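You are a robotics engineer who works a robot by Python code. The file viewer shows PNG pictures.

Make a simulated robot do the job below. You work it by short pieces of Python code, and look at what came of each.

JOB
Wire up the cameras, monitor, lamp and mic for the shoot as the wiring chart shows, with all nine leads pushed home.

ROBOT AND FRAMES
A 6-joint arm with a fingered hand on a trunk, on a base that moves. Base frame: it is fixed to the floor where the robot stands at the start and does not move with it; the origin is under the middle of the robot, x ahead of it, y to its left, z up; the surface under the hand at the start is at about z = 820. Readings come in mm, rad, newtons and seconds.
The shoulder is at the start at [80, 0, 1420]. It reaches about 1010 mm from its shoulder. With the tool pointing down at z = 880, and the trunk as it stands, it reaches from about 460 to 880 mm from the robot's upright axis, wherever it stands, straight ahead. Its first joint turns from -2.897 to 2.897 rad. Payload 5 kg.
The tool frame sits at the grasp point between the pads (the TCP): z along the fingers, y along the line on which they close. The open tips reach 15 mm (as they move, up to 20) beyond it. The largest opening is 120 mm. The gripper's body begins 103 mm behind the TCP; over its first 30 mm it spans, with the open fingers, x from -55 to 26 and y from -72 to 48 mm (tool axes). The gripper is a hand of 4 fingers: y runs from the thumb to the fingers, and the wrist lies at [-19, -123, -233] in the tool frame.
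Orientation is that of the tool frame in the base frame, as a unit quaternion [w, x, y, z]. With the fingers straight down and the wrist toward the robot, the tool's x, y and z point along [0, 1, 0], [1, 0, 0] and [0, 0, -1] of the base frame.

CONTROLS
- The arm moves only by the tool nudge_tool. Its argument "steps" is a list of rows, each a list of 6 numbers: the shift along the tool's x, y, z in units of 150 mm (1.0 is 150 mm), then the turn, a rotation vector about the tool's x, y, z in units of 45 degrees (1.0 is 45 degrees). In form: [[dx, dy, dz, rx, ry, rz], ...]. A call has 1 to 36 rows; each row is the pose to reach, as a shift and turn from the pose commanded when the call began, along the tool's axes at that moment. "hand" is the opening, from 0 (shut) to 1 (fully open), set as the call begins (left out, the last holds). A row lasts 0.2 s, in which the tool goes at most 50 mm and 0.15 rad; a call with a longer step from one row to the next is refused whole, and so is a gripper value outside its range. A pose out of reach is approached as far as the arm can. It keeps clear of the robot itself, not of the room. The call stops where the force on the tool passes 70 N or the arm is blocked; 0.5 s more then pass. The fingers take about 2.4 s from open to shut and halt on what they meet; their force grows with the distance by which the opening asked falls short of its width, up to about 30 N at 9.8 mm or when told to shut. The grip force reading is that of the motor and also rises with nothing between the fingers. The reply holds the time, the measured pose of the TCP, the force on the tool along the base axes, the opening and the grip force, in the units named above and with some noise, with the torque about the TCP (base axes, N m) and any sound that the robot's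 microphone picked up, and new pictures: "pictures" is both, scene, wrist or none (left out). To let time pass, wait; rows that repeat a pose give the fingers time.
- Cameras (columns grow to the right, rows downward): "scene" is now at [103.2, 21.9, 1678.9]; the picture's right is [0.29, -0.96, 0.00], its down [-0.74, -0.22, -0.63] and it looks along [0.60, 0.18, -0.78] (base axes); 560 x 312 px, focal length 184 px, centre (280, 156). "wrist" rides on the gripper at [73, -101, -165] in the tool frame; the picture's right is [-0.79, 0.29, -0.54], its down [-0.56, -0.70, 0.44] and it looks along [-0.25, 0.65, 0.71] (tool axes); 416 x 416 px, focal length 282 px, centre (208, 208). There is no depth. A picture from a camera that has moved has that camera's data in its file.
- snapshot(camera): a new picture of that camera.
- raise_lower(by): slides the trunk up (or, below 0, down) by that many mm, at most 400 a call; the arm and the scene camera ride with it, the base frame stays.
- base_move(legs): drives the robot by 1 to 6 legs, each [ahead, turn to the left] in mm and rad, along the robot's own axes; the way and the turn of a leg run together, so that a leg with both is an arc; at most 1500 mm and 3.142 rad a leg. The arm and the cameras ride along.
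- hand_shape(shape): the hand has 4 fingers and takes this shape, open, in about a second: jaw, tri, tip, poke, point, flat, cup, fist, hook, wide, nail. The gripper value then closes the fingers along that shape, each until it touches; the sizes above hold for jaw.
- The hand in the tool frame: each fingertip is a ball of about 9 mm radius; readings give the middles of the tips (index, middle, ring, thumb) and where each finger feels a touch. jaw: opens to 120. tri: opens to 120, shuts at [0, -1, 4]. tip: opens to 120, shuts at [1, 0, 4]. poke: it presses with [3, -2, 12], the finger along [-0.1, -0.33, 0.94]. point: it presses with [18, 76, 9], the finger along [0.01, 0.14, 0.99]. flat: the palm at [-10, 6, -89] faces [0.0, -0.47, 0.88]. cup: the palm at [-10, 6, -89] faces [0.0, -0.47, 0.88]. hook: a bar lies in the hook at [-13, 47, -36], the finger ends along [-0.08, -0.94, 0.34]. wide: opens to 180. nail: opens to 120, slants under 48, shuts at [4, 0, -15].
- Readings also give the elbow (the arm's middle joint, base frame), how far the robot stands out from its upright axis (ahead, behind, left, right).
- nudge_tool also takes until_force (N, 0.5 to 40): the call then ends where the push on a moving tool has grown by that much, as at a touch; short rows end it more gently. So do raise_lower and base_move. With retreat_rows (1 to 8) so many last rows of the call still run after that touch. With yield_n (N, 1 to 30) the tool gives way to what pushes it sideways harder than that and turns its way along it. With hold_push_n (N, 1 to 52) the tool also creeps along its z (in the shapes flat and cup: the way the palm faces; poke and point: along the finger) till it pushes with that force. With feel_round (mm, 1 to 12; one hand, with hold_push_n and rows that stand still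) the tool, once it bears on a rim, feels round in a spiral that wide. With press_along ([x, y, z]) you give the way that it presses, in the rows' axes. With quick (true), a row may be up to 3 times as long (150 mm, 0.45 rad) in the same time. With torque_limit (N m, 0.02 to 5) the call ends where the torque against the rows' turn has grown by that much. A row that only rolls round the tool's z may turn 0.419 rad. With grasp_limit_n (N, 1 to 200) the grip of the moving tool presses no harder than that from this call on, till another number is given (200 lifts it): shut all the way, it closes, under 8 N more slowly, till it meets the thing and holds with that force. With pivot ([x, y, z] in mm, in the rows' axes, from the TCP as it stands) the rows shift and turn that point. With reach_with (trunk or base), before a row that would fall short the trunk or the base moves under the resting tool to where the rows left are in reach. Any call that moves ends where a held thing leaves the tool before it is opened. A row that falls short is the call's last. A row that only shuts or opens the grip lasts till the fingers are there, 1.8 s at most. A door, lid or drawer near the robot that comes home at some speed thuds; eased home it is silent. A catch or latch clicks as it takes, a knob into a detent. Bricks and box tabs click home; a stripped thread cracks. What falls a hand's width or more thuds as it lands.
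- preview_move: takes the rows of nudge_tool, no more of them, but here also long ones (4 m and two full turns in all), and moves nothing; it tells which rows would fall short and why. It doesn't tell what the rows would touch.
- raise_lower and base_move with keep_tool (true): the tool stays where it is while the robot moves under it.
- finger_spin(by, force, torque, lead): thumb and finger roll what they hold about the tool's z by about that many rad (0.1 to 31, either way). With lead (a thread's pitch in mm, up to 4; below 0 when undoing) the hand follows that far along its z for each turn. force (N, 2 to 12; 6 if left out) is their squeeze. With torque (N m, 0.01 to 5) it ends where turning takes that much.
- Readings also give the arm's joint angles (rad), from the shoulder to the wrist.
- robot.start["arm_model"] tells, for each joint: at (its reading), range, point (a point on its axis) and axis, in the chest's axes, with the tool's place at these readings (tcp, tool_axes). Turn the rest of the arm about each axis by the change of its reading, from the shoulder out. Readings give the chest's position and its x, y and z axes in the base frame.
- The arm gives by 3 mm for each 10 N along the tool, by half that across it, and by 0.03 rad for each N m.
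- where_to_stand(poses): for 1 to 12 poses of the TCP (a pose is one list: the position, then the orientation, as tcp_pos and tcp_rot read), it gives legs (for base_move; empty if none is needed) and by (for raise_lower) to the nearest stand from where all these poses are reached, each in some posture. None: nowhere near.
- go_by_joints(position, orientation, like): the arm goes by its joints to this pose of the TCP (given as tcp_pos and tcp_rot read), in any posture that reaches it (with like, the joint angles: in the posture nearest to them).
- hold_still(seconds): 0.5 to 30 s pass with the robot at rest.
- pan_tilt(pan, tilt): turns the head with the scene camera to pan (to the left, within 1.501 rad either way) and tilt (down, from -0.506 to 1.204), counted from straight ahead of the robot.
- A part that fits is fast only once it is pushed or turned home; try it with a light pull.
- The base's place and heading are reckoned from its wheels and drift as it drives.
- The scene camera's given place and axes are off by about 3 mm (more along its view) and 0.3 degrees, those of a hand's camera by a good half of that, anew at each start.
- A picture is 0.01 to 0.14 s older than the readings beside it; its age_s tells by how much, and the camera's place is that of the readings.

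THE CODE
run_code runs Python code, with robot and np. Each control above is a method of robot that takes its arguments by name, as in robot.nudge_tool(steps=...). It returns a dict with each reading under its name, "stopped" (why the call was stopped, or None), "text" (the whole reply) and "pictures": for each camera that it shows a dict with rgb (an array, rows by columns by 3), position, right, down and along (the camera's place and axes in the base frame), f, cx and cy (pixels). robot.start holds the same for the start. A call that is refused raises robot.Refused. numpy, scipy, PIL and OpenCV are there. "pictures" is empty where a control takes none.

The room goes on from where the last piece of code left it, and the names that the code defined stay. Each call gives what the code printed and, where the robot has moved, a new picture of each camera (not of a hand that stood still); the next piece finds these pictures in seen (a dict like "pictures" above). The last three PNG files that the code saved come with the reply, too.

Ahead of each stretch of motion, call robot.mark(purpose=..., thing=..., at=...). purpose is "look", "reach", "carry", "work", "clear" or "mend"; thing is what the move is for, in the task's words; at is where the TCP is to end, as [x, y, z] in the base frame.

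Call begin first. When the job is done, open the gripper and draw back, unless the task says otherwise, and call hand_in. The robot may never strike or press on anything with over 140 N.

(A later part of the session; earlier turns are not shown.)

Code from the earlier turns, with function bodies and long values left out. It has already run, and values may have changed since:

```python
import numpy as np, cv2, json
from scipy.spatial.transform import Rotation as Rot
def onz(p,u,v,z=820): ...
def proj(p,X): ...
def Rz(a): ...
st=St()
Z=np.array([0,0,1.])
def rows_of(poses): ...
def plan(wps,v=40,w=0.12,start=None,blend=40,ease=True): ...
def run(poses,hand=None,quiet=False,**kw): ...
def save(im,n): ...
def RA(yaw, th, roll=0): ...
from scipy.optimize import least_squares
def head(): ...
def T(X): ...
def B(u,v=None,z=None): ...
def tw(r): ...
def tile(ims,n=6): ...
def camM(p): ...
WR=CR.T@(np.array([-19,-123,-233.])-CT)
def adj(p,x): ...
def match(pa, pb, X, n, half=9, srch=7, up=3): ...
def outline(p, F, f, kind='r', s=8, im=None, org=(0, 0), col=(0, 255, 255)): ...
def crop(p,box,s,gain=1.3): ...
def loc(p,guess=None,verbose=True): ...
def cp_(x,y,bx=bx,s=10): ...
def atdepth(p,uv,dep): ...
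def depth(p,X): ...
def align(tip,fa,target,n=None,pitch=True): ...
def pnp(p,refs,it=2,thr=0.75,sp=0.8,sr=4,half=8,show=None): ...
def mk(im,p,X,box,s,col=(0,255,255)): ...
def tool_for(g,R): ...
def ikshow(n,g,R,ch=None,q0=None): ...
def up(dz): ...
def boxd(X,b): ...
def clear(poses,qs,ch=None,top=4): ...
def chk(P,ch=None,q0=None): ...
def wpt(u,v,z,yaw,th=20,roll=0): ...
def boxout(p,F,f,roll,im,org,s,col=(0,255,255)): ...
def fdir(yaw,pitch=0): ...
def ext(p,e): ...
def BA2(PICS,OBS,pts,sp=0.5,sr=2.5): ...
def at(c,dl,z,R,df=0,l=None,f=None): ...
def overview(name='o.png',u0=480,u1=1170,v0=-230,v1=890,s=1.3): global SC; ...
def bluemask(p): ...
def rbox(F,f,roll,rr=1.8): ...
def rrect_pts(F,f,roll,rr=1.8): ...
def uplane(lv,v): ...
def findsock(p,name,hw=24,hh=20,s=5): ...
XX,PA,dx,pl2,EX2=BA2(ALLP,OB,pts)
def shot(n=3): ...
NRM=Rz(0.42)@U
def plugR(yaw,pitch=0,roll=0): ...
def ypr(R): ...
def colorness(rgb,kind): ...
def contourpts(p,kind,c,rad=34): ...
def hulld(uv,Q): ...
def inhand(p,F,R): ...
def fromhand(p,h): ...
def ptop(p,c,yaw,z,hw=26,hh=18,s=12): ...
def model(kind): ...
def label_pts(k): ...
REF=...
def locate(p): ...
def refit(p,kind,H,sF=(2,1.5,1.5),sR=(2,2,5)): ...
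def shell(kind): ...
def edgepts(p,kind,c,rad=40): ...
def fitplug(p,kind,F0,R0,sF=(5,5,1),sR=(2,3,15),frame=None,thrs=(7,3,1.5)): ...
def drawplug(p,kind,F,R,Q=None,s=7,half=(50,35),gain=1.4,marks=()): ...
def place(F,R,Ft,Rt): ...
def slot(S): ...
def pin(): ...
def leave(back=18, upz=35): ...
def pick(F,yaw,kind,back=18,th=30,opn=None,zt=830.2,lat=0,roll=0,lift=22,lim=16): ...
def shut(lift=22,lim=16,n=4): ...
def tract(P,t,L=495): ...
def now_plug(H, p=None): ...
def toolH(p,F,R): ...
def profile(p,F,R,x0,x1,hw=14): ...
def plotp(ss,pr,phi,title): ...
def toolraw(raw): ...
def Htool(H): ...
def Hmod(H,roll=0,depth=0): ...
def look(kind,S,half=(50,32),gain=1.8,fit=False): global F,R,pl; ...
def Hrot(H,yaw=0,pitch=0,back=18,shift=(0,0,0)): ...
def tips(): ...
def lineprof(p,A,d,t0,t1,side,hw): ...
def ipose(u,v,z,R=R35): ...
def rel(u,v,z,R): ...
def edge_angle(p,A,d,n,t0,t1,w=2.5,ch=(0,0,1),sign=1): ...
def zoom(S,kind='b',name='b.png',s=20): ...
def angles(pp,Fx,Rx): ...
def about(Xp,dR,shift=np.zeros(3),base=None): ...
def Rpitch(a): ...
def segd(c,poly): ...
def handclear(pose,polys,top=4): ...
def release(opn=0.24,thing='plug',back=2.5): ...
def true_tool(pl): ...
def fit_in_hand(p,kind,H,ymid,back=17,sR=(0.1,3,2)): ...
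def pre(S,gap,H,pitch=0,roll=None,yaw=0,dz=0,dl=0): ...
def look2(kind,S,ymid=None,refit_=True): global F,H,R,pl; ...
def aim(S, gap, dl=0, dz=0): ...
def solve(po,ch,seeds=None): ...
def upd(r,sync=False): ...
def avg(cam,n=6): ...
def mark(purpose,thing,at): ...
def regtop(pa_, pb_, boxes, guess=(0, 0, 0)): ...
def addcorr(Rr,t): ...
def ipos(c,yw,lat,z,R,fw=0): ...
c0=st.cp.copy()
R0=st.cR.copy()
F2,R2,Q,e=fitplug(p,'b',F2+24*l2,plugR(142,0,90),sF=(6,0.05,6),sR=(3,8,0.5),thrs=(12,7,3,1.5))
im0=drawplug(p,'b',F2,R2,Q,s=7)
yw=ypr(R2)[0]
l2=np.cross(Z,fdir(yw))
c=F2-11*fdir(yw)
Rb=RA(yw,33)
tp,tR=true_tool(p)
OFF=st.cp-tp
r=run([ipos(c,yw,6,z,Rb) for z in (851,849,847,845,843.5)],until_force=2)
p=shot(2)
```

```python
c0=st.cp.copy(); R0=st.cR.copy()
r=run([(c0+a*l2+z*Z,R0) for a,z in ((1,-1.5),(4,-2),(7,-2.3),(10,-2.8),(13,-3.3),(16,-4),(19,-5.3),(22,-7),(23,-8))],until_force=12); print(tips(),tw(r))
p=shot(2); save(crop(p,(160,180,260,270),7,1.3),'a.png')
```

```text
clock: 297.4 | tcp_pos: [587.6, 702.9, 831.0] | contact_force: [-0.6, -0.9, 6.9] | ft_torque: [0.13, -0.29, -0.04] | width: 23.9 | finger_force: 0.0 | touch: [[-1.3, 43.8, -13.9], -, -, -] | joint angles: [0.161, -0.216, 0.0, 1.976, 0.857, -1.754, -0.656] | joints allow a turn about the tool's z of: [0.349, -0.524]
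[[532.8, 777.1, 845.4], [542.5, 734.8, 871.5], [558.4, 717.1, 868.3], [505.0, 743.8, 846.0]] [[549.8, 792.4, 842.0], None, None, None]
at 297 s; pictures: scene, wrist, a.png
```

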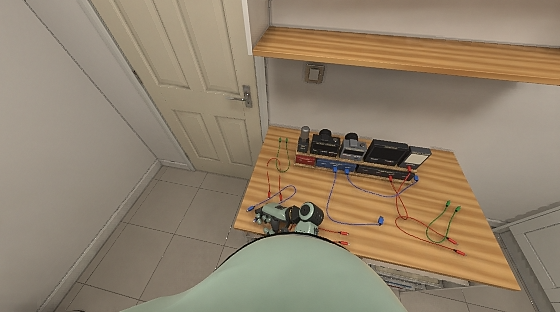

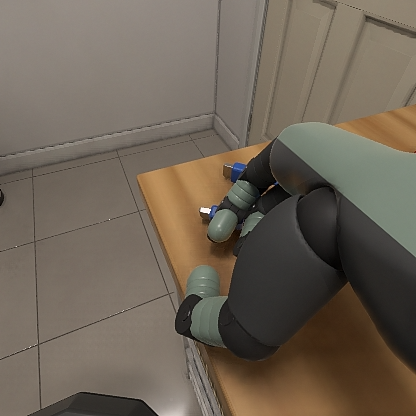

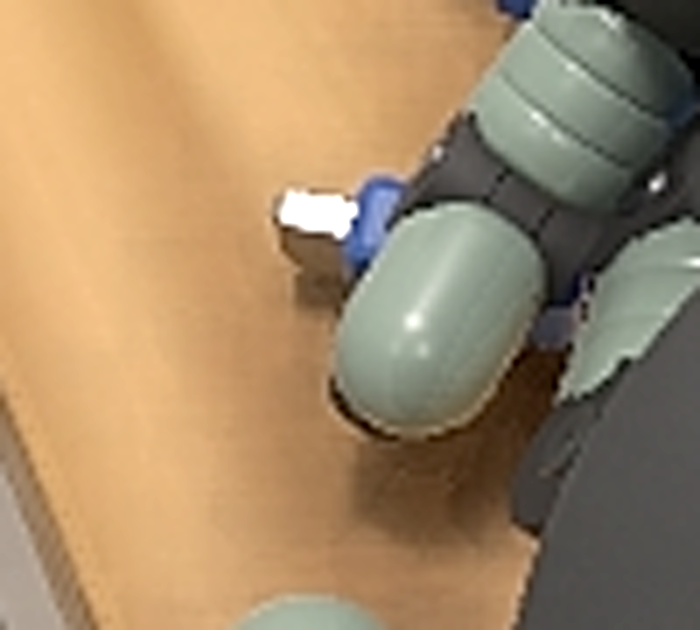

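```python
upd(st.r,True); c0=st.cp.copy(); R0=st.cR.copy()
mark('mend','left blue lead, lay its plug flat',c0+50*Z)
r=run([(c0+8*Z,R0),(c0+28*Z,R0),(c0+48*Z,R0)],quiet=True)
r=robot.hand_shape(shape='tip'); upd(r); print(r['fingertips'],tips(),r['width'])
p=shot(3)
F2,R2,Q,e=fitplug(p,'b',F2,R2,sF=(6,0.05,6),sR=(3,8,0.5),thrs=(12,7,3,1.5)); print(T(F2),ypr(R2),e,len(Q))
save(drawplug(p,'b',F2,R2,Q,s=7),'a.png')
```

```text
[[1.1, 66.2, 3.9], [-11.7, -4.8, -56.1], [-33.2, -7.9, -66.3], [0.9, -68.3, 2.8]] [[555.2, 817.9, 870.3], [542.4, 736.0, 914.3], [558.3, 718.3, 911.1], [468.3, 715.2, 872.6]] 111.9
[531.6 800.9 830.6] [132.4   0.   89. ] 0.3609252820139696 66
at 300 s; pictures: scene, wrist, a.png
```

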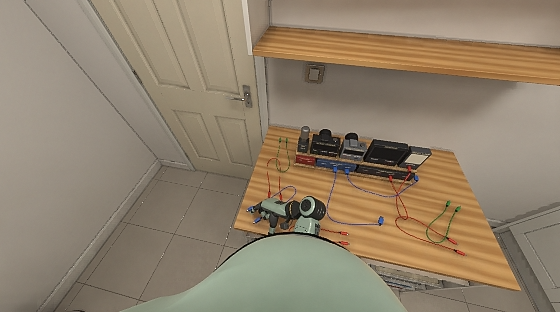

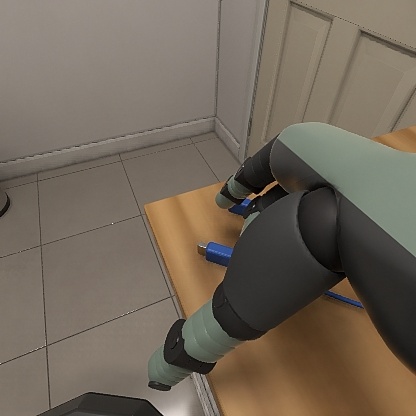

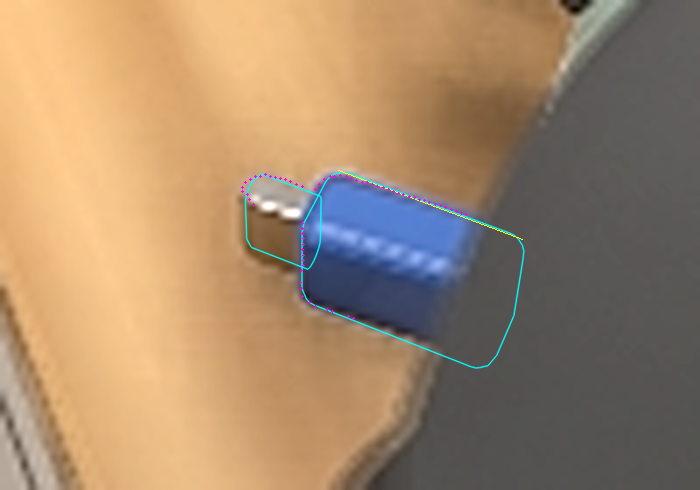

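```python
yw=132.4; l2=np.cross(Z,fdir(yw)); c=F2-13*fdir(yw); tp,tR=true_tool(p); OFF=st.cp-tp; print(OFF)
IT=np.array([1.1,66.2,3.9])
for th,ro in ((30,-12),(30,-6),(33,0)):
    Rb=RA(yw,th,ro); P=plan([ipos(c,yw,-4,868,Rb),ipos(c,yw,1,855,Rb)],v=20,w=0.1,blend=8)
    t=robot.preview_move(steps=rows_of(P+[ipos(c,yw,24,840,Rb)]))['text']; print(th,ro,t[:250])
    if t.startswith('every'): break
if t.startswith('every'):
    r=run(P,quiet=True)
    r=run([ipos(c,yw,1,z,Rb) for z in (852,850,848,846,844)],until_force=2); print(tips(),tw(r),T(c))
    p=shot(2); save(crop(p,(170,140,280,240),7,1.3),'a.png')
```

```text
[ 2.9 -0.6  4.9]
30 -12 would fall short: row 3, 4, 5, 6 (row 3: the arm would meet the robot's body; short by 10.0 mm and 0.087 rad; the last pose is in reach with the trunk moved by -600.0 mm; with reach_with the robot looks for a place from which the rows are in reach)
f
30 -6 would fall short: row 2, 3, 4, 5 (row 2: the arm would meet the robot's body; short by 3.0 mm and 0.017 rad; no clear posture reaches the last pose from here; it does with the base -100.0 mm ahead and 0.0 to the left; it does with the tool turned by 
33 0 would fall short: row 3, 4, 5 (row 3: the arm would meet the robot's body; short by 5.0 mm and 0.017 rad; no clear posture reaches the last pose from here; it does with the base -100.0 mm ahead and 0.0 to the left; it does with the tool turned by [-0
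at 302 s; pictures: scene, wrist
```

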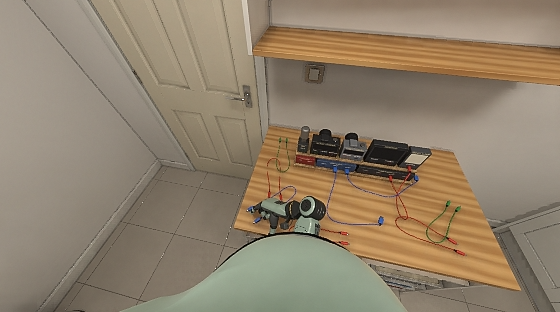

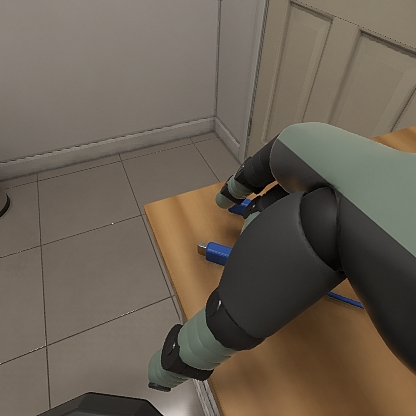

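```python
IT=np.array([0.9,-68.3,2.8]); Rb=RA(yw,22,2)
P=plan([ipos(c,yw,8,868,Rb),ipos(c,yw,1,855,Rb)],v=30,w=0.1,blend=8); chk(P)
t=robot.preview_move(steps=rows_of(P+[ipos(c,yw,24,840,Rb)]))['text']; print(t[:350])
if t.startswith('every'):
    r=run(P,quiet=True)
    r=run([ipos(c,yw,1,z,Rb) for z in (852,850,848,846,844)],until_force=2); print(tips(),tw(r),T(c),r['fingertips'])
    p=shot(2); save(crop(p,(100,300,230,416),6,1.3),'a.png')
```

```text
n 5 worst 0.0 qend [-0.17, -0.1, 0.0, 2.04, 0.6, -1.54, -0.32] maxstep 0.1
clear [('ring', 'table', 53, 4), ('dip', 'table', 54, 4), ('thk', 'table', 55, 4), ('ringp', 'table', 55, 4)]
every row is in reach
fingertips at the last pose, as now bent (base frame): [[708.0, 792.0, 834.0], [672.0, 723.0, 888.0], [683.0, 702.0, 889.0], [598.0, 710.0, 842.0]]
STOPPED stopped in row 5: the force on the tool changed by as much as was asked; the commanded pose now lies on the row's line, as far along as the tool got
clock: 307.4 | tcp_pos: [674.1, 764.0, 846.7] | contact_force: [0.0, -0.3, 1.4] | ft_torque: [-0.04, 0.09, 0.0] | width: 107.9 | finger_force: 0.0 | touch: [-, -, -, [-3.4, -68.9, 9.8]] | joint angles: [-0.171, -0.101, 0.0, 2.005, 0.593, -1.525, -0.337] | joints allow a turn about the tool's z of: [1.396, -1.222] | stopped in row 5: the force on the tool changed by as much as was asked; the commanded pose now lies on the row's line, as far along as the tool got
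[[642.3, 882.4, 841.6], [613.9, 809.7, 894.3], [627.7, 790.2, 895.7], [542.0, 788.6, 848.0]] [None, None, None, [542.4, 788.7, 839.8]] [540.3 791.3 830.6] [[1.4, 67.8, 2.4], [-11.7, -4.8, -56.1], [-33.2, -7.9, -66.3], [-0.1, -69.7, 2.3]]
at 308 s; pictures: scene, wrist, a.png
```

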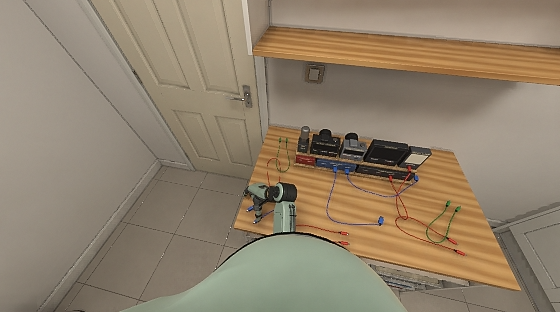

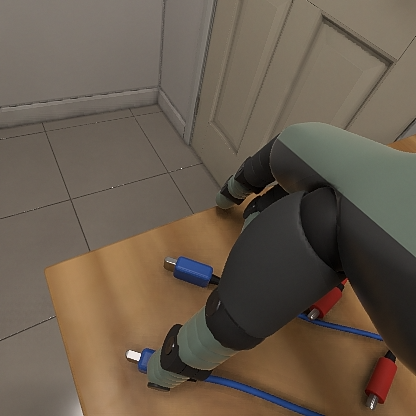

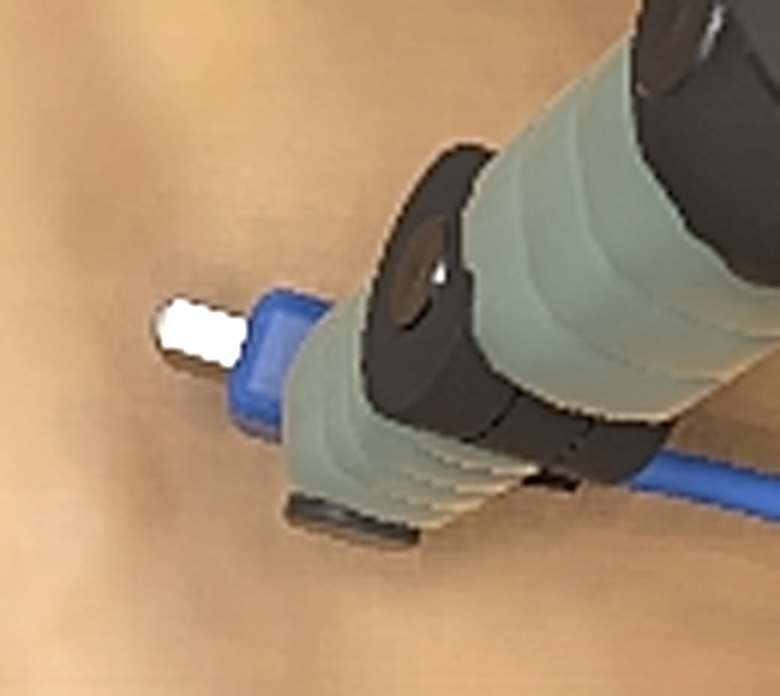

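```python
c0=st.cp.copy(); R0=st.cR.copy()
r=run([(c0+a*l2+z*Z,R0) for a,z in ((0.5,-1.2),(4,-1.2),(8,-1.2),(12,-1.8),(15.5,-3.2),(18.5,-5.2),(20.5,-7.2),(21,-8.5))],until_force=10); print(tips(),tw(r))
p=shot(2); save(crop(p,(100,300,230,416),6,1.3),'a.png')
```

```text
clock: 311.7 | tcp_pos: [654.9, 751.4, 837.6] | contact_force: [-1.2, 0.5, 0.6] | ft_torque: [0.0, 0.0, 0.02] | width: 107.9 | finger_force: 0.0 | joint angles: [-0.134, -0.154, 0.0, 2.028, 0.607, -1.52, -0.384] | joints allow a turn about the tool's z of: [1.571, -1.222]
[[624.7, 867.7, 832.6], [596.1, 795.1, 885.3], [609.9, 775.5, 886.7], [523.9, 774.5, 838.2]] []
at 312 s; pictures: scene, wrist, a.png
```

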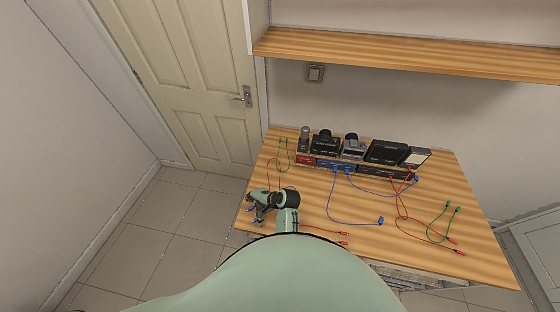

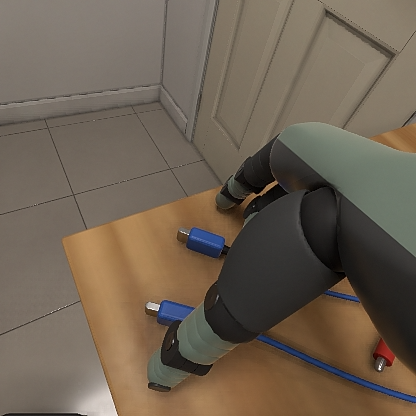

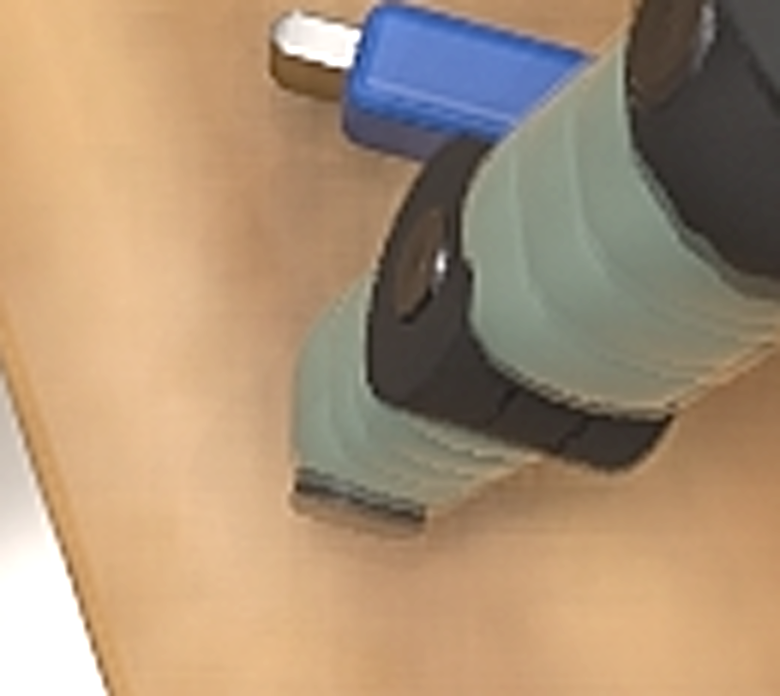

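```python
F2,R2,Q,e=fitplug(p,'b',F2-5*l2,R2,sF=(6,0.05,6),sR=(1,8,0.5),thrs=(14,7,3,1.5)); print(T(F2),ypr(R2),e,len(Q))
im0=drawplug(p,'b',F2,R2,Q,s=6)
c=F2-13*fdir(ypr(R2)[0]); tp,tR=true_tool(p); OFF=st.cp-tp; IT=np.array([0.5,-69.3,2.5])
r=run([ipos(c,yw,24,848,Rb),ipos(c,yw,14,855,Rb),ipos(c,yw,2,855,Rb),ipos(c,yw,-2,852,Rb)],quiet=True)
r=run([ipos(c,yw,-2,z,Rb) for z in (850,848,846,844)],until_force=2); print(tips(),tw(r),T(c))
c0=st.cp.copy(); R0=st.cR.copy()
r=run([(c0+a*l2+z*Z,R0) for a,z in ((0.5,-1.3),(4,-1.3),(8,-1.3),(12,-1.3),(14,-1.6))],until_force=10); print(tips(),tw(r))
p=shot(2); save(tile([im0,crop(p,(100,300,230,416),5,1.3)],2),'a.png')
```

```text
[536.8 806.2 830.6] [137.4  -0.8  74. ] 0.36802423981669413 94
STOPPED stopped in row 4: the force on the tool changed by as much as was asked; the commanded pose now lies on the row's line, as far along as the tool got
clock: 316.8 | tcp_pos: [684.0, 774.0, 847.0] | contact_force: [0.1, -0.3, 1.6] | ft_torque: [-0.07, 0.08, 0.0] | width: 110.7 | finger_force: 0.0 | touch: [-, -, -, [-2.5, -69.1, 9.9]] | joint angles: [-0.197, -0.086, 0.0, 1.99, 0.585, -1.497, -0.326] | joints allow a turn about the tool's z of: [1.571, -1.222] | stopped in row 4: the force on the tool changed by as much as was asked; the commanded pose now lies on the row's line, as far along as the tool got
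[[651.2, 893.4, 842.8], [621.8, 820.6, 894.9], [635.6, 801.0, 896.4], [549.6, 800.6, 847.5]] [None, None, None, [550.5, 800.4, 839.4]] [546.4 797.4 830.6]
clock: 318.3 | tcp_pos: [672.5, 764.5, 845.7] | contact_force: [0.4, -0.9, 1.1] | ft_torque: [-0.07, 0.07, -0.01] | width: 110.7 | finger_force: 0.0 | touch: [-, -, -, [-3.9, -71.5, 8.1]] | joint angles: [-0.173, -0.115, 0.0, 2.012, 0.593, -1.504, -0.349] | joints allow a turn about the tool's z of: [1.571, -1.222]
[[640.9, 882.7, 841.8], [611.2, 809.9, 893.6], [625.0, 790.3, 895.3], [539.1, 785.3, 847.6]] [None, None, None, [539.7, 786.6, 839.1]]
at 319 s; pictures: scene, wrist, a.png
```

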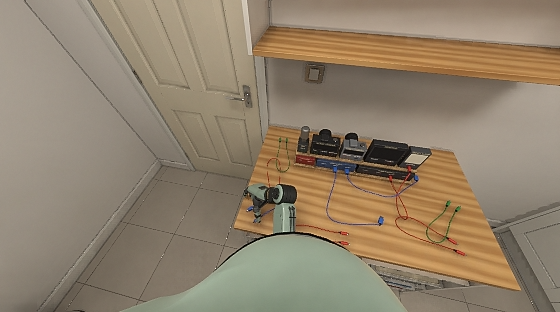

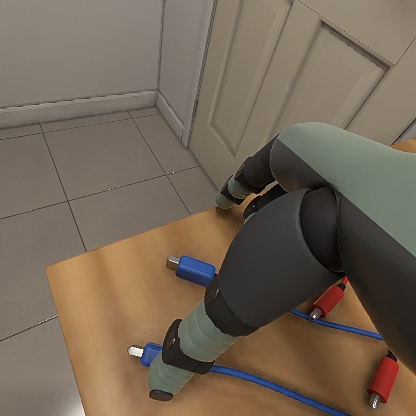

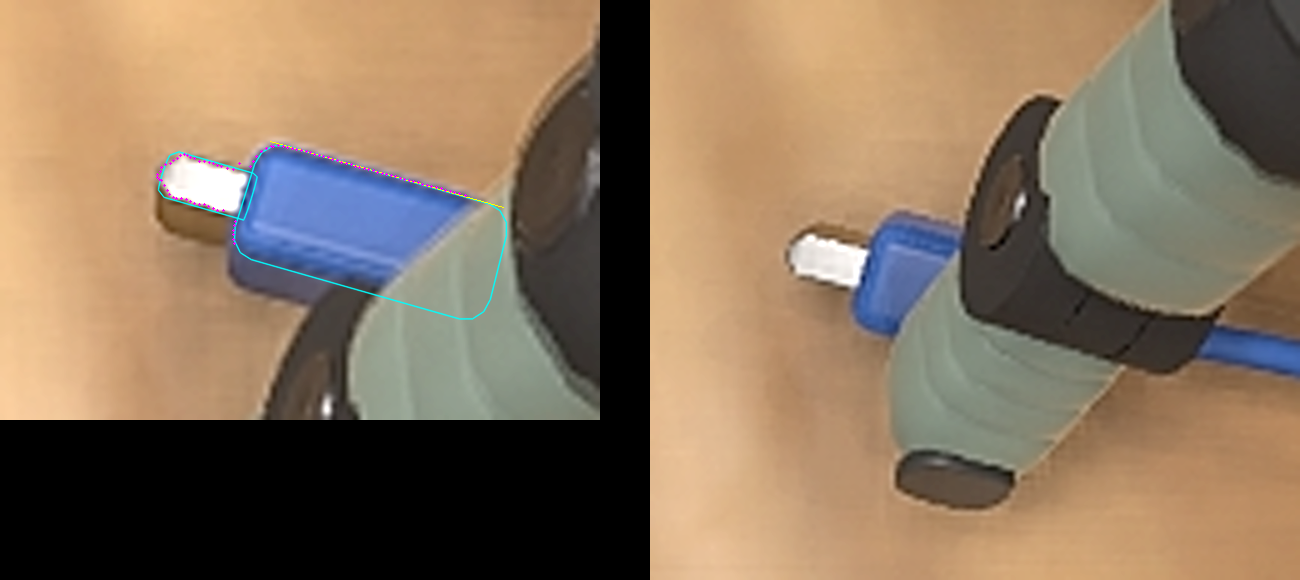

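```python
upd(st.r,True); c0=st.cp.copy(); R0=st.cR.copy()
mark('reach','left blue lead',tool_for(c+50*Z,RA(yw,28)))
P=plan([(c0+25*Z,R0),(tool_for(c+65*Z,RA(yw,28)),RA(yw,28))],v=30,blend=15); r=run(P,quiet=True)
r=robot.hand_shape(shape='nail'); upd(r)
r=run(plan([(tool_for(c+38*Z-8*l2,RA(yw,28)),RA(yw,28))],v=10,ease=False),hand=0.22,quiet=True)
p=shot(3); F2,R2,Q,e=fitplug(p,'b',F2+3*l2,plugR(yw+3,0,90),sF=(6,0.05,6),sR=(1,8,0.5),thrs=(14,7,3,1.5)); print(T(F2),ypr(R2),e,len(Q),st.r['width'],pin())
save(drawplug(p,'b',F2,R2,Q,s=7),'a.png')
```

```text
[535.7 805.8 830.6] [136.4  -0.   89.8] 0.4284389038940071 76 60.0 [551.  802.5 867.7]
at 323 s; pictures: scene, wrist, a.png
```

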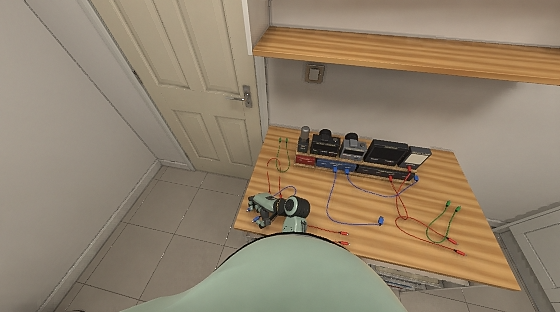

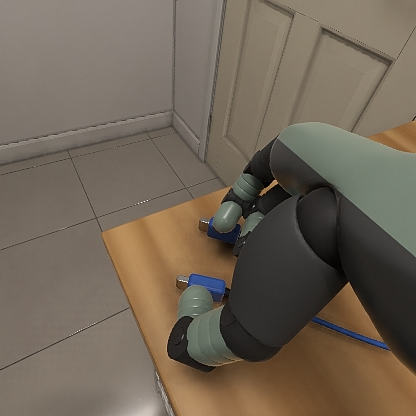

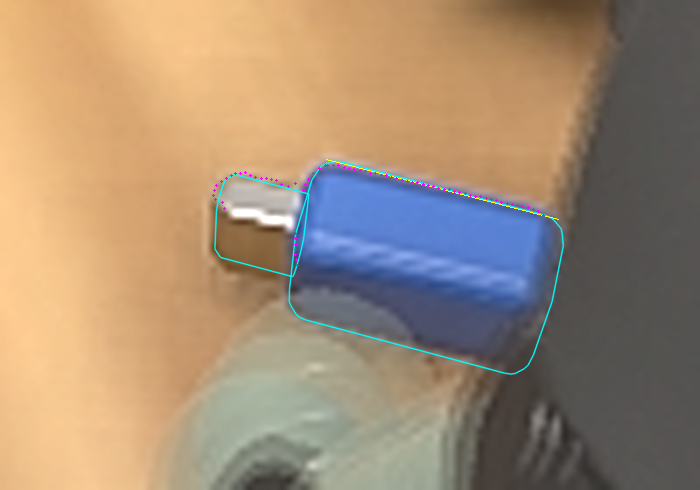

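```python
yw=ypr(R2)[0]; Rb=RA(yw,28); tp,tR=true_tool(p); OFF=st.cp-tp; c=F2-15*fdir(yw)
r=run(plan([at(c,0,850,Rb),at(c,0,835,Rb)],v=12,blend=3),hand=0.2,until_force=5,quiet=True); print(pin(),tw(r))
r=run([(st.cp,st.cR)]*2,hand=0,grasp_limit_n=14); print(tw(r))
w=[(st.cp+40*Z,st.cR),wpt(600,750,950,105,35),wpt(690,660,990,55,40),wpt(770,590,940,10,35),wpt(800,570,870,0,30)]
P=plan(w,v=35,w=0.12); qs=chk(P); t=robot.preview_move(steps=rows_of(P))['text']; print(t[:250])
if t.startswith('every') and r['width']>2:
    mark('carry','left blue lead',P[-1][0]); r=run(P,hand=0)
    overview('o.png',480,1170,300,900,2); p=shot(3); save(crop(p,(0,0,416,416),2,1.3),'b.png')
```

```text
[549.6 797.1 833.4] []
clock: 326.9 | tcp_pos: [623.0, 734.6, 817.7] | contact_force: [-0.1, 0.5, -0.1] | mean force: [-0.09, -0.02, 0.06] | ft_torque: [0.0, -0.02, 0.0] | width: 6.9 | finger_force: 14.8 | touch: [[4.0, 5.3, -12.5], -, -, [1.9, -6.7, -12.6]] | joint angles: [0.002, -0.204, 0.0, 1.963, 0.77, -1.557, -0.567] | joints allow a turn about the tool's z of: [1.571, -1.047]
[[551.8, 802.4, 830.6], None, None, [544.8, 792.4, 829.7]]
n 23 worst 0.0 qend [-0.16, 0.11, 0.0, 1.72, -0.73, -1.47, 1.85] maxstep 0.15
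clear [('ring', 'table', 25, 0), ('ringp', 'table', 29, 0), ('thk', 'table', 29, 0), ('dip', 'table', 32, 0)]
every row is in reach
fingertips at the last pose, as now bent (base frame): [[850.0, 467.0, 869.0], [811.0, 486.0, 904.0], [790.0, 492.0, 900.0], [850.0, 493.0, 869.0]]
clock: 332.0 | tcp_pos: [853.6, 478.2, 853.6] | contact_force: [0.6, 0.4, 0.3] | ft_torque: [0.0, 0.01, -0.02] | width: 6.8 | finger_force: 13.8 | touch: [[3.9, 5.3, -12.0], -, -, [1.9, -7.3, -13.2]] | joint angles: [-0.168, 0.11, 0.0, 1.724, -0.726, -1.471, 1.859] | joints allow a turn about the tool's z of: [1.396, -1.222]
at 332 s; pictures: scene, wrist, o.png, b.png
```

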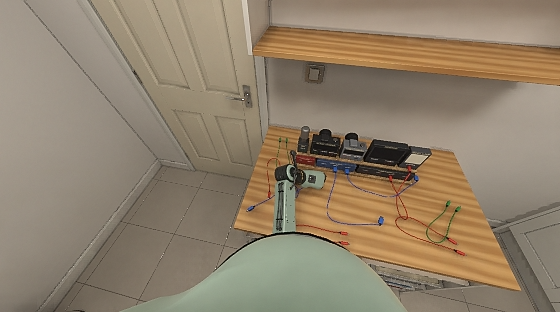

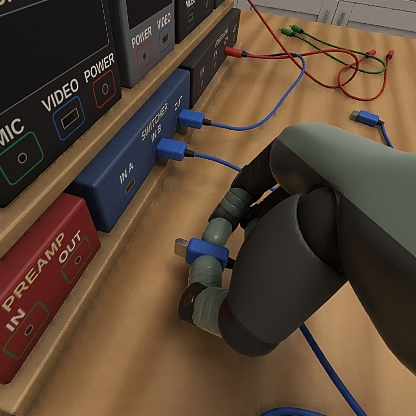

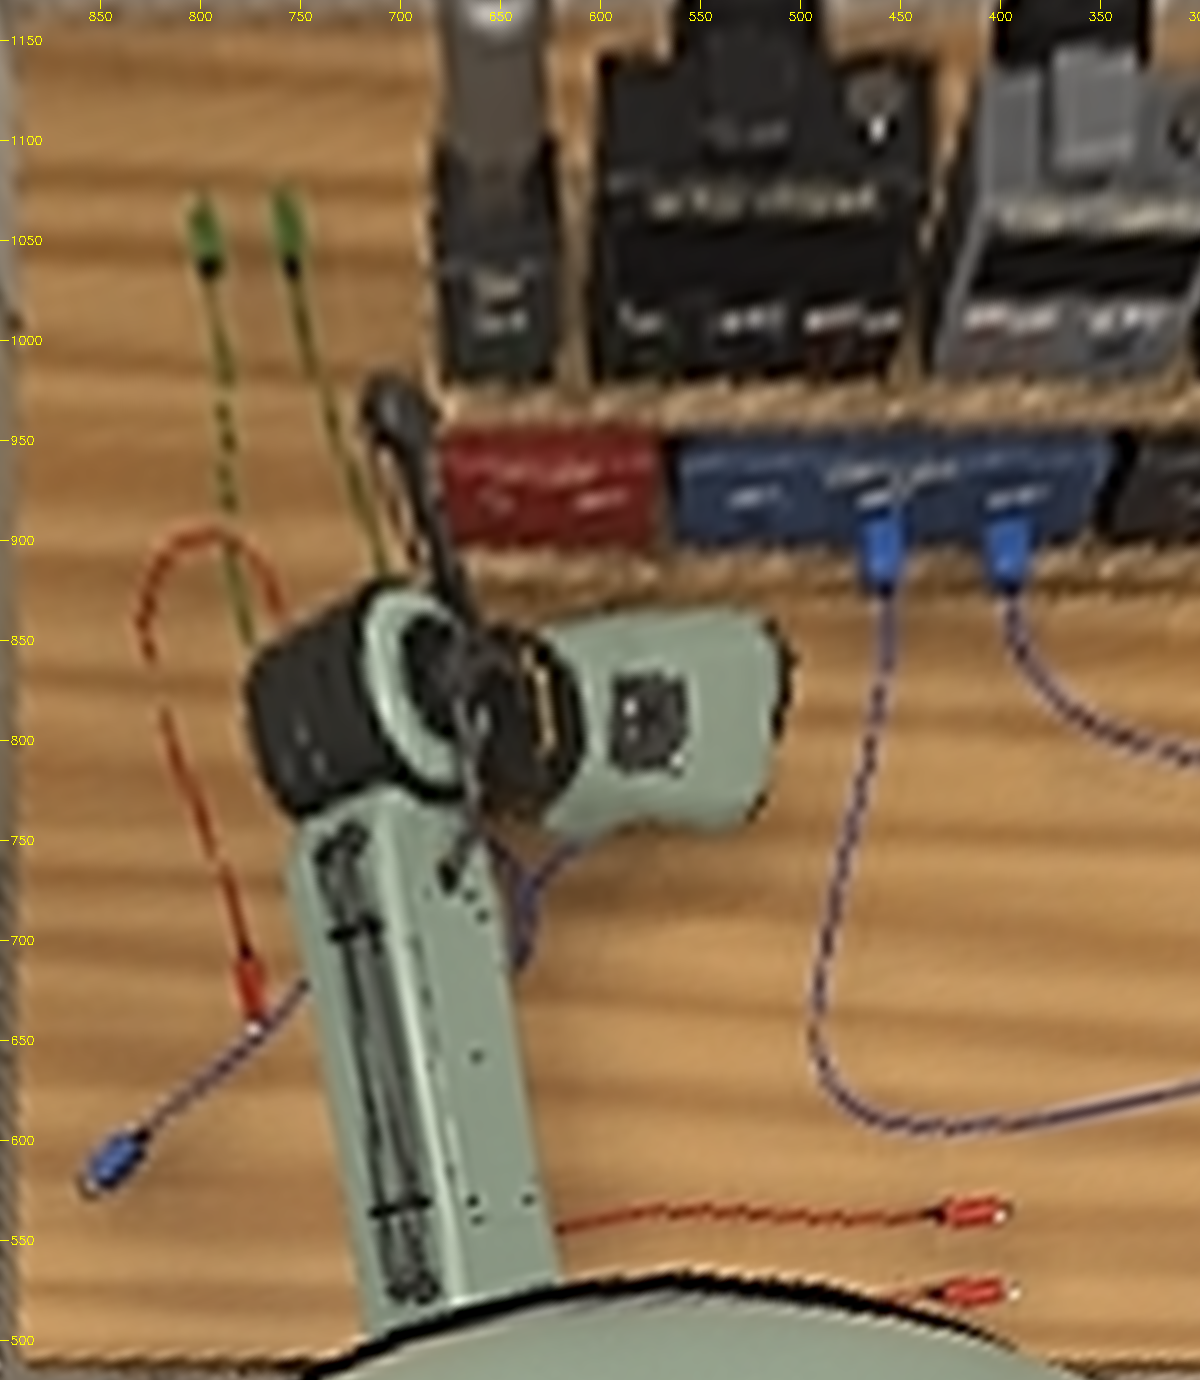

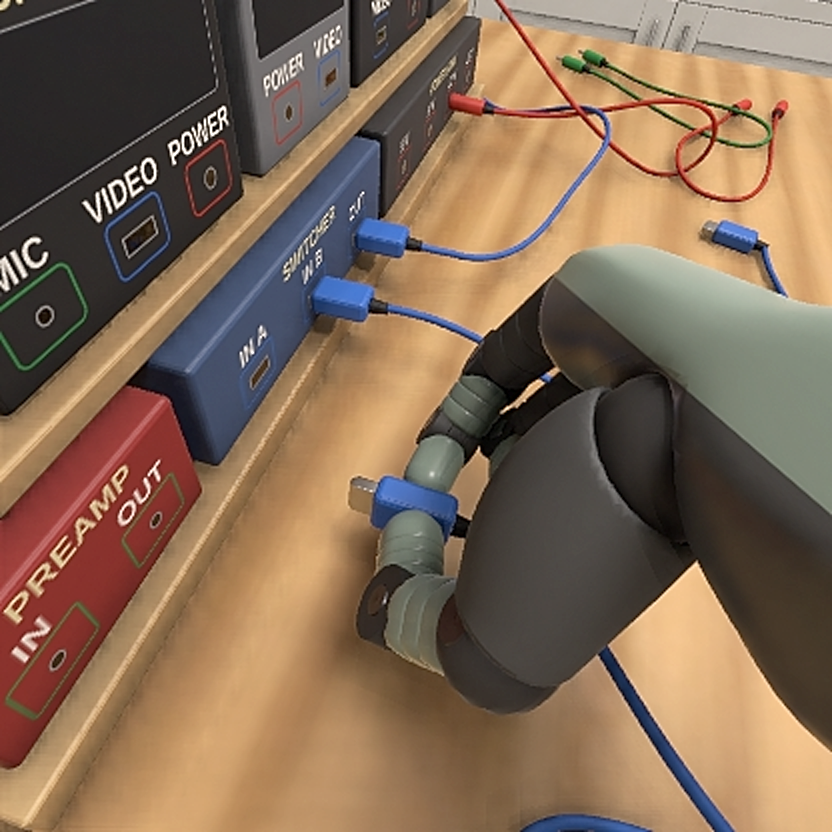

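```python
def pnp_wide(p,sp=4,sr=12):
    q=p
    for srch,thr in ((14,0.8),(5,0.8),(3,0.8)):
        ob=[]
        for pa_,ks in REF:
            for n in ks:
                m=match(pa_,q,XX[n],NRM,half=8,srch=srch)
                if m is not None and m[1]>thr: ob.append((n,m[0]))
        Xs=np.array([XX[o[0]] for o in ob]); uv=np.array([o[1] for o in ob])
        s=least_squares(lambda x:np.r_[((proj(adj(p,x),Xs)-uv)/0.4).ravel(),x/[sp,sp,0.8,2.8,2.8,sr]],np.zeros(6),loss='cauchy',f_scale=2); q=adj(p,s.x)
    print('wide',len(ob),np.median(np.linalg.norm(proj(q,Xs)-uv,axis=1)).round(2),s.x); return q,s.x
q,x=pnp_wide(p)
Rr=Rz(np.degrees(x[5]*1e-3)); wv=p['position']+camM(p)@WR; t=wv+np.r_[x[:2],0]-Rr@wv; addcorr(Rr,t); print(T(st.chest[0]),head())
upd(st.r,True); OFF=np.zeros(3)
P=plan([wpt(808,562,850,0,25,11),wpt(808,562,837.5,0,25,11)],v=15,w=0.08,blend=5); chk(P)
mark('carry','left blue lead',P[-1][0]); r=run(P,hand=0,until_force=3,quiet=True); print(pin(),tw(r))
r=run([(st.cp,st.cR)]*2+[(st.cp+3*Z,st.cR)],hand=0.3)
p=shot(2); save(crop(p,(150,190,270,310),6,1.4),'a.png')
```

```text
wide 44 0.23 [-1.2 -1.9  0.6  1.7  2.  -1.3]
[ 173.1  620.9 1394.5] 0.086749462239298
n 5 worst 0.0 qend [-0.06, 0.16, 0.0, 1.65, -0.49, -1.47, 1.78] maxstep 0.08
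clear [('ringp', 'table', 7, 4), ('ring', 'table', 8, 4), ('dip', 'table', 9, 4), ('thk', 'table', 23, 4)]
[807.5 561.8 836.5] [[809.7, 557.7, 833.1], None, None, [807.7, 569.6, 834.9]]
clock: 336.2 | tcp_pos: [861.9, 473.5, 824.2] | contact_force: [0.8, 0.9, -0.1] | ft_torque: [-0.01, -0.01, 0.0] | width: 36.1 | finger_force: 0.0 | joint angles: [-0.056, 0.155, 0.0, 1.67, -0.492, -1.47, 1.772] | joints allow a turn about the tool's z of: [1.571, -4.363]
at 336 s; pictures: scene, wrist, a.png
```

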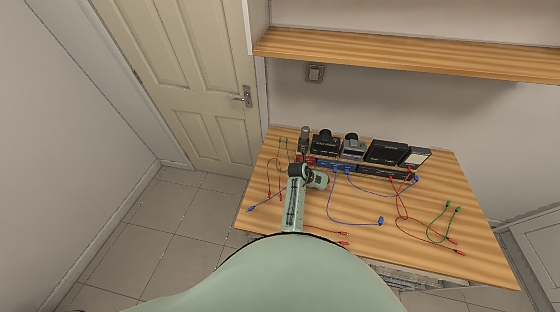

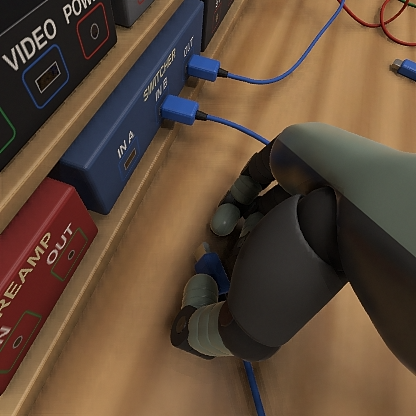

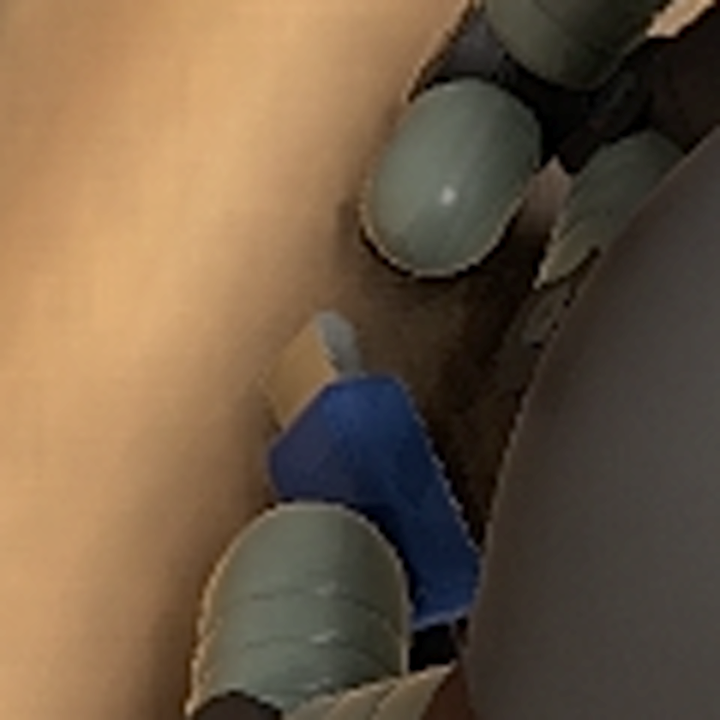

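```python
pl=locate(shot(4)); ims=[]
def manual_fit(p,kind,pts,F0,R0,sF,sR):
    # pts: outline pixels picked by eye on body
    M=model(kind)
    def pose(x): return F0+x[:3],R0@Rot.from_rotvec(np.radians(x[3:])).as_matrix()
    s=least_squares(lambda x:np.r_[hulld(proj(p,pose(x)[0]+M@pose(x)[1].T),np.array(pts))/0.5,x/np.r_[sF,sR]],np.zeros(6)); return pose(s.x)
for ro in (110,130,150):
    zc=821+2.6+7.5*np.sin(np.radians(180-ro+22.8))
    F_,R_,Q,e=fitplug(pl,'b',B(815,563,zc),plugR(-45,0,ro),sF=(6,6,0.1),sR=(0.3,5,5),frame=np.eye(3),thrs=(14,7,3,2)); print(T(F_),ypr(R_),round(e,2),len(Q))
    ims.append(drawplug(pl,'b',F_,R_,Q,s=7,half=(40,45),gain=2.2))
save(tile(ims,3),'a.png')
```

```text
pnp n 24 med err 0.27 x [ 1.1 -1.1  0.2  0.6  0.6  1.6]
[809.1 561.6 831.1] [-54.2  -1.9 109.9] 0.53 47
[810.1 562.  830.8] [-52.2  -2.5 129.8] 0.65 43
[810.8 561.4 829.6] [-48.4   0.6 150. ] 0.68 41
at 336 s; pictures: a.png
```

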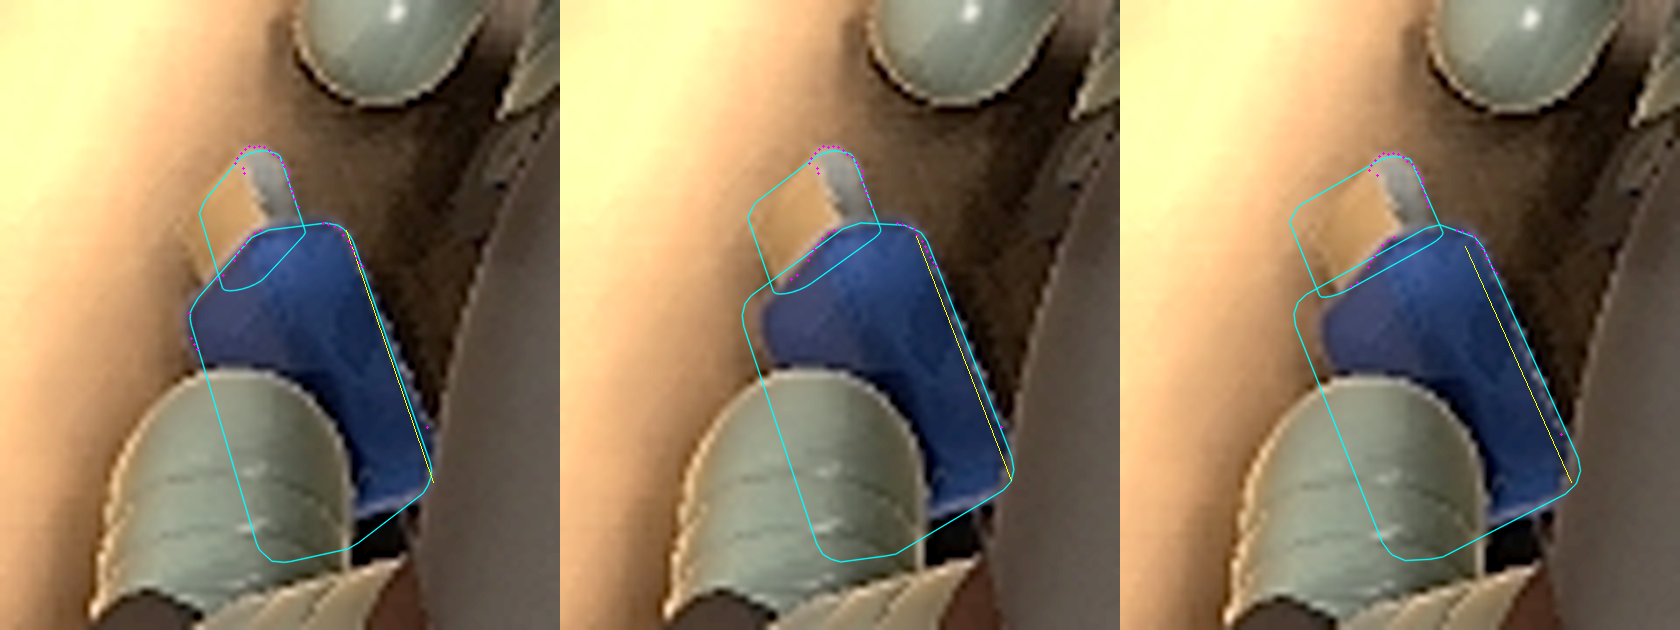

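```python
P=plan([(st.cp+18*Z,st.cR),wpt(795,570,872,-45,33)],v=20,w=0.12,blend=8); chk(P); print(robot.preview_move(steps=rows_of(P))['text'][:100])
mark('reach','left blue lead',P[-1][0]); r=run(P,hand=0.2,quiet=True)
pl=locate(shot(3)); save(crop(pl,(0,0,416,416),2,1.4),'b.png'); overview('o.png',480,1170,400,900,2)
```

```text
n 9 worst 0.0 qend [-0.24, 0.43, 0.0, 1.25, -0.82, -1.95, 2.59] maxstep 0.13
clear [('ringp', 'table', 20, 0), ('ring', 'table', 21, 0), ('dip', 'table', 22, 0), ('cam', 'mic', 35, 8)]
every row is in reach
fingertips at the last pose, as now bent (base frame): [[826.0, 462.0, 870.0],
pnp n 11 med err 0.26 x [-0.1 -1.5 -0.1  0.4  0.8  0.2]
at 338 s; pictures: scene, wrist, b.png, o.png
```

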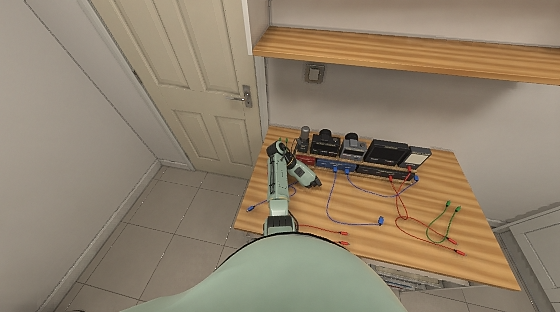

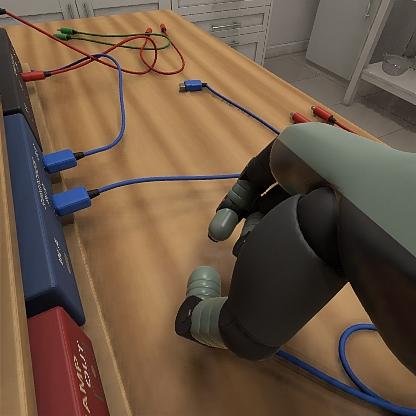

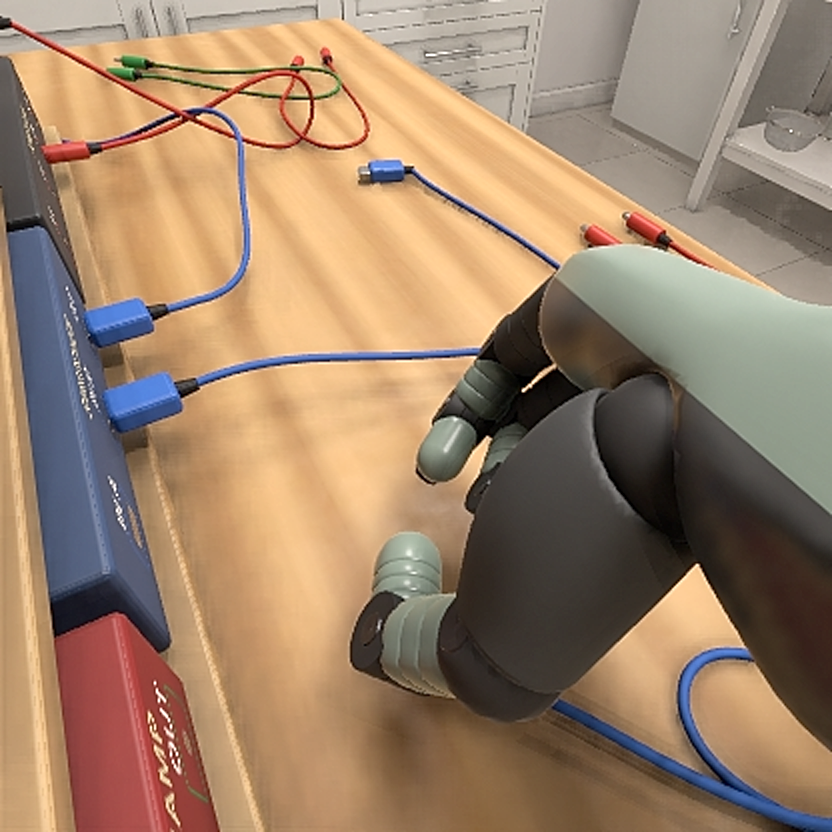

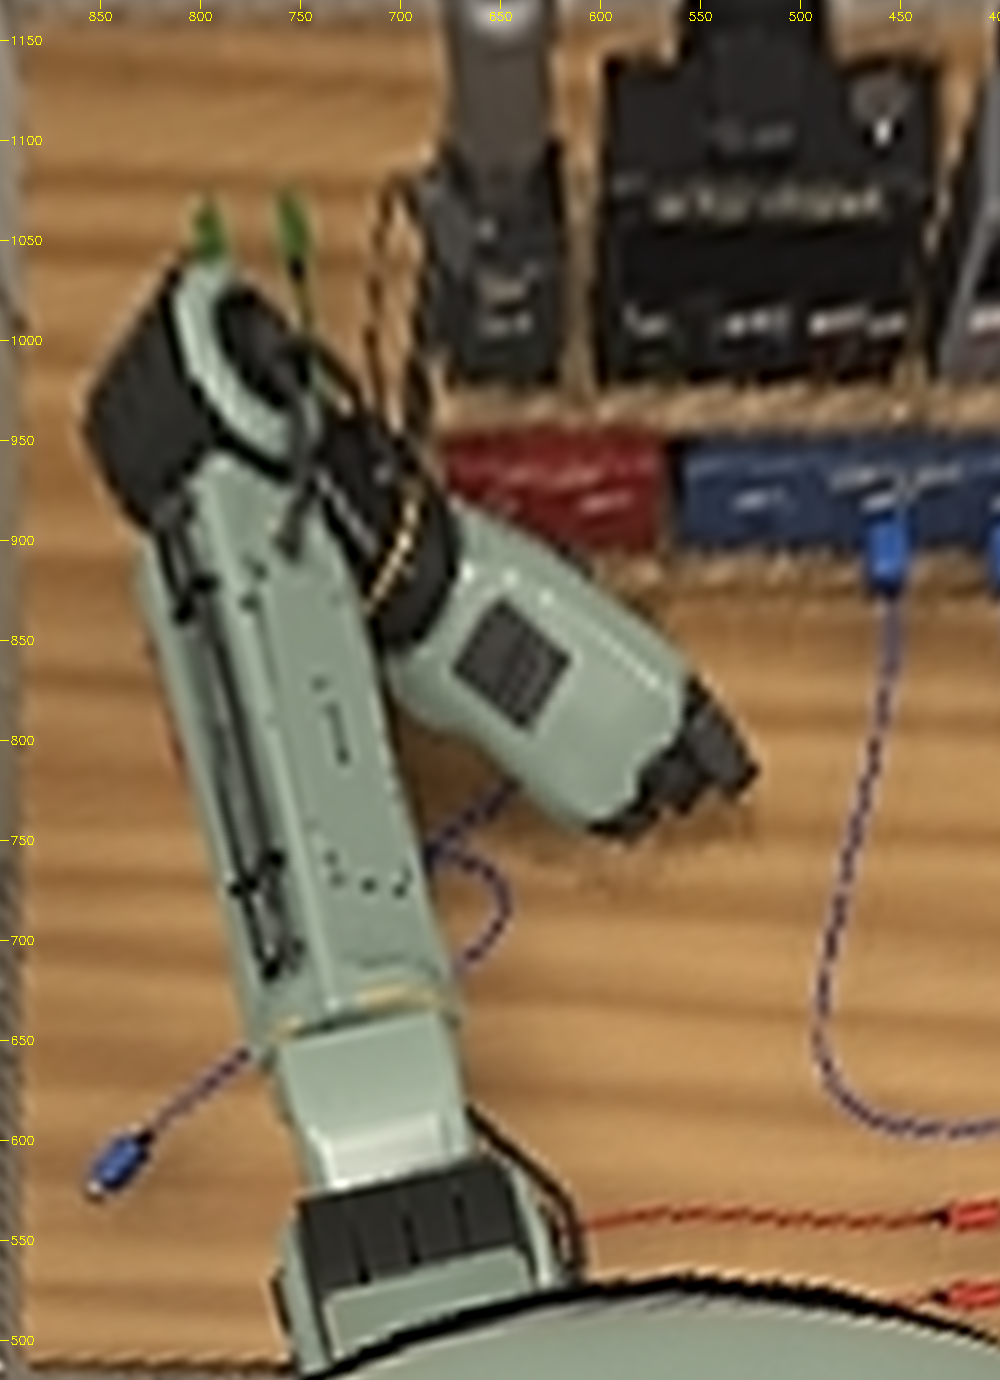

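```python
a_=T(onz(pl,278,353,z=824)); b_=T(onz(pl,400,407,z=825)); d_=a_-b_; print(a_,b_,np.degrees(np.arctan2(d_[1],d_[0])), T(onz(pl,222,300,z=828)))
P=plan([wpt(778,592,858,-45,33)],v=15); chk(P); r=run(P,hand=0.2,quiet=True)
pl=locate(shot(3)); save(crop(pl,(130,190,330,390),4,1.5),'b.png')
```

```text
[775.5 631.9 824. ] [728.7 691.2 825. ] -51.74638007340169 [791.4 583.1 828. ]
n 4 worst 0.0 qend [-0.29, 0.4, 0.0, 1.26, -0.81, -1.97, 2.64] maxstep 0.02
clear [('ring', 'table', 27, 3), ('ringp', 'table', 30, 3), ('thk', 'table', 34, 3), ('dip', 'table', 37, 3)]
pnp n 10 med err 0.1 x [-0.2 -2.2  0.2 -2.8  0.1 -0.4]
at 339 s; pictures: scene, wrist, b.png
```

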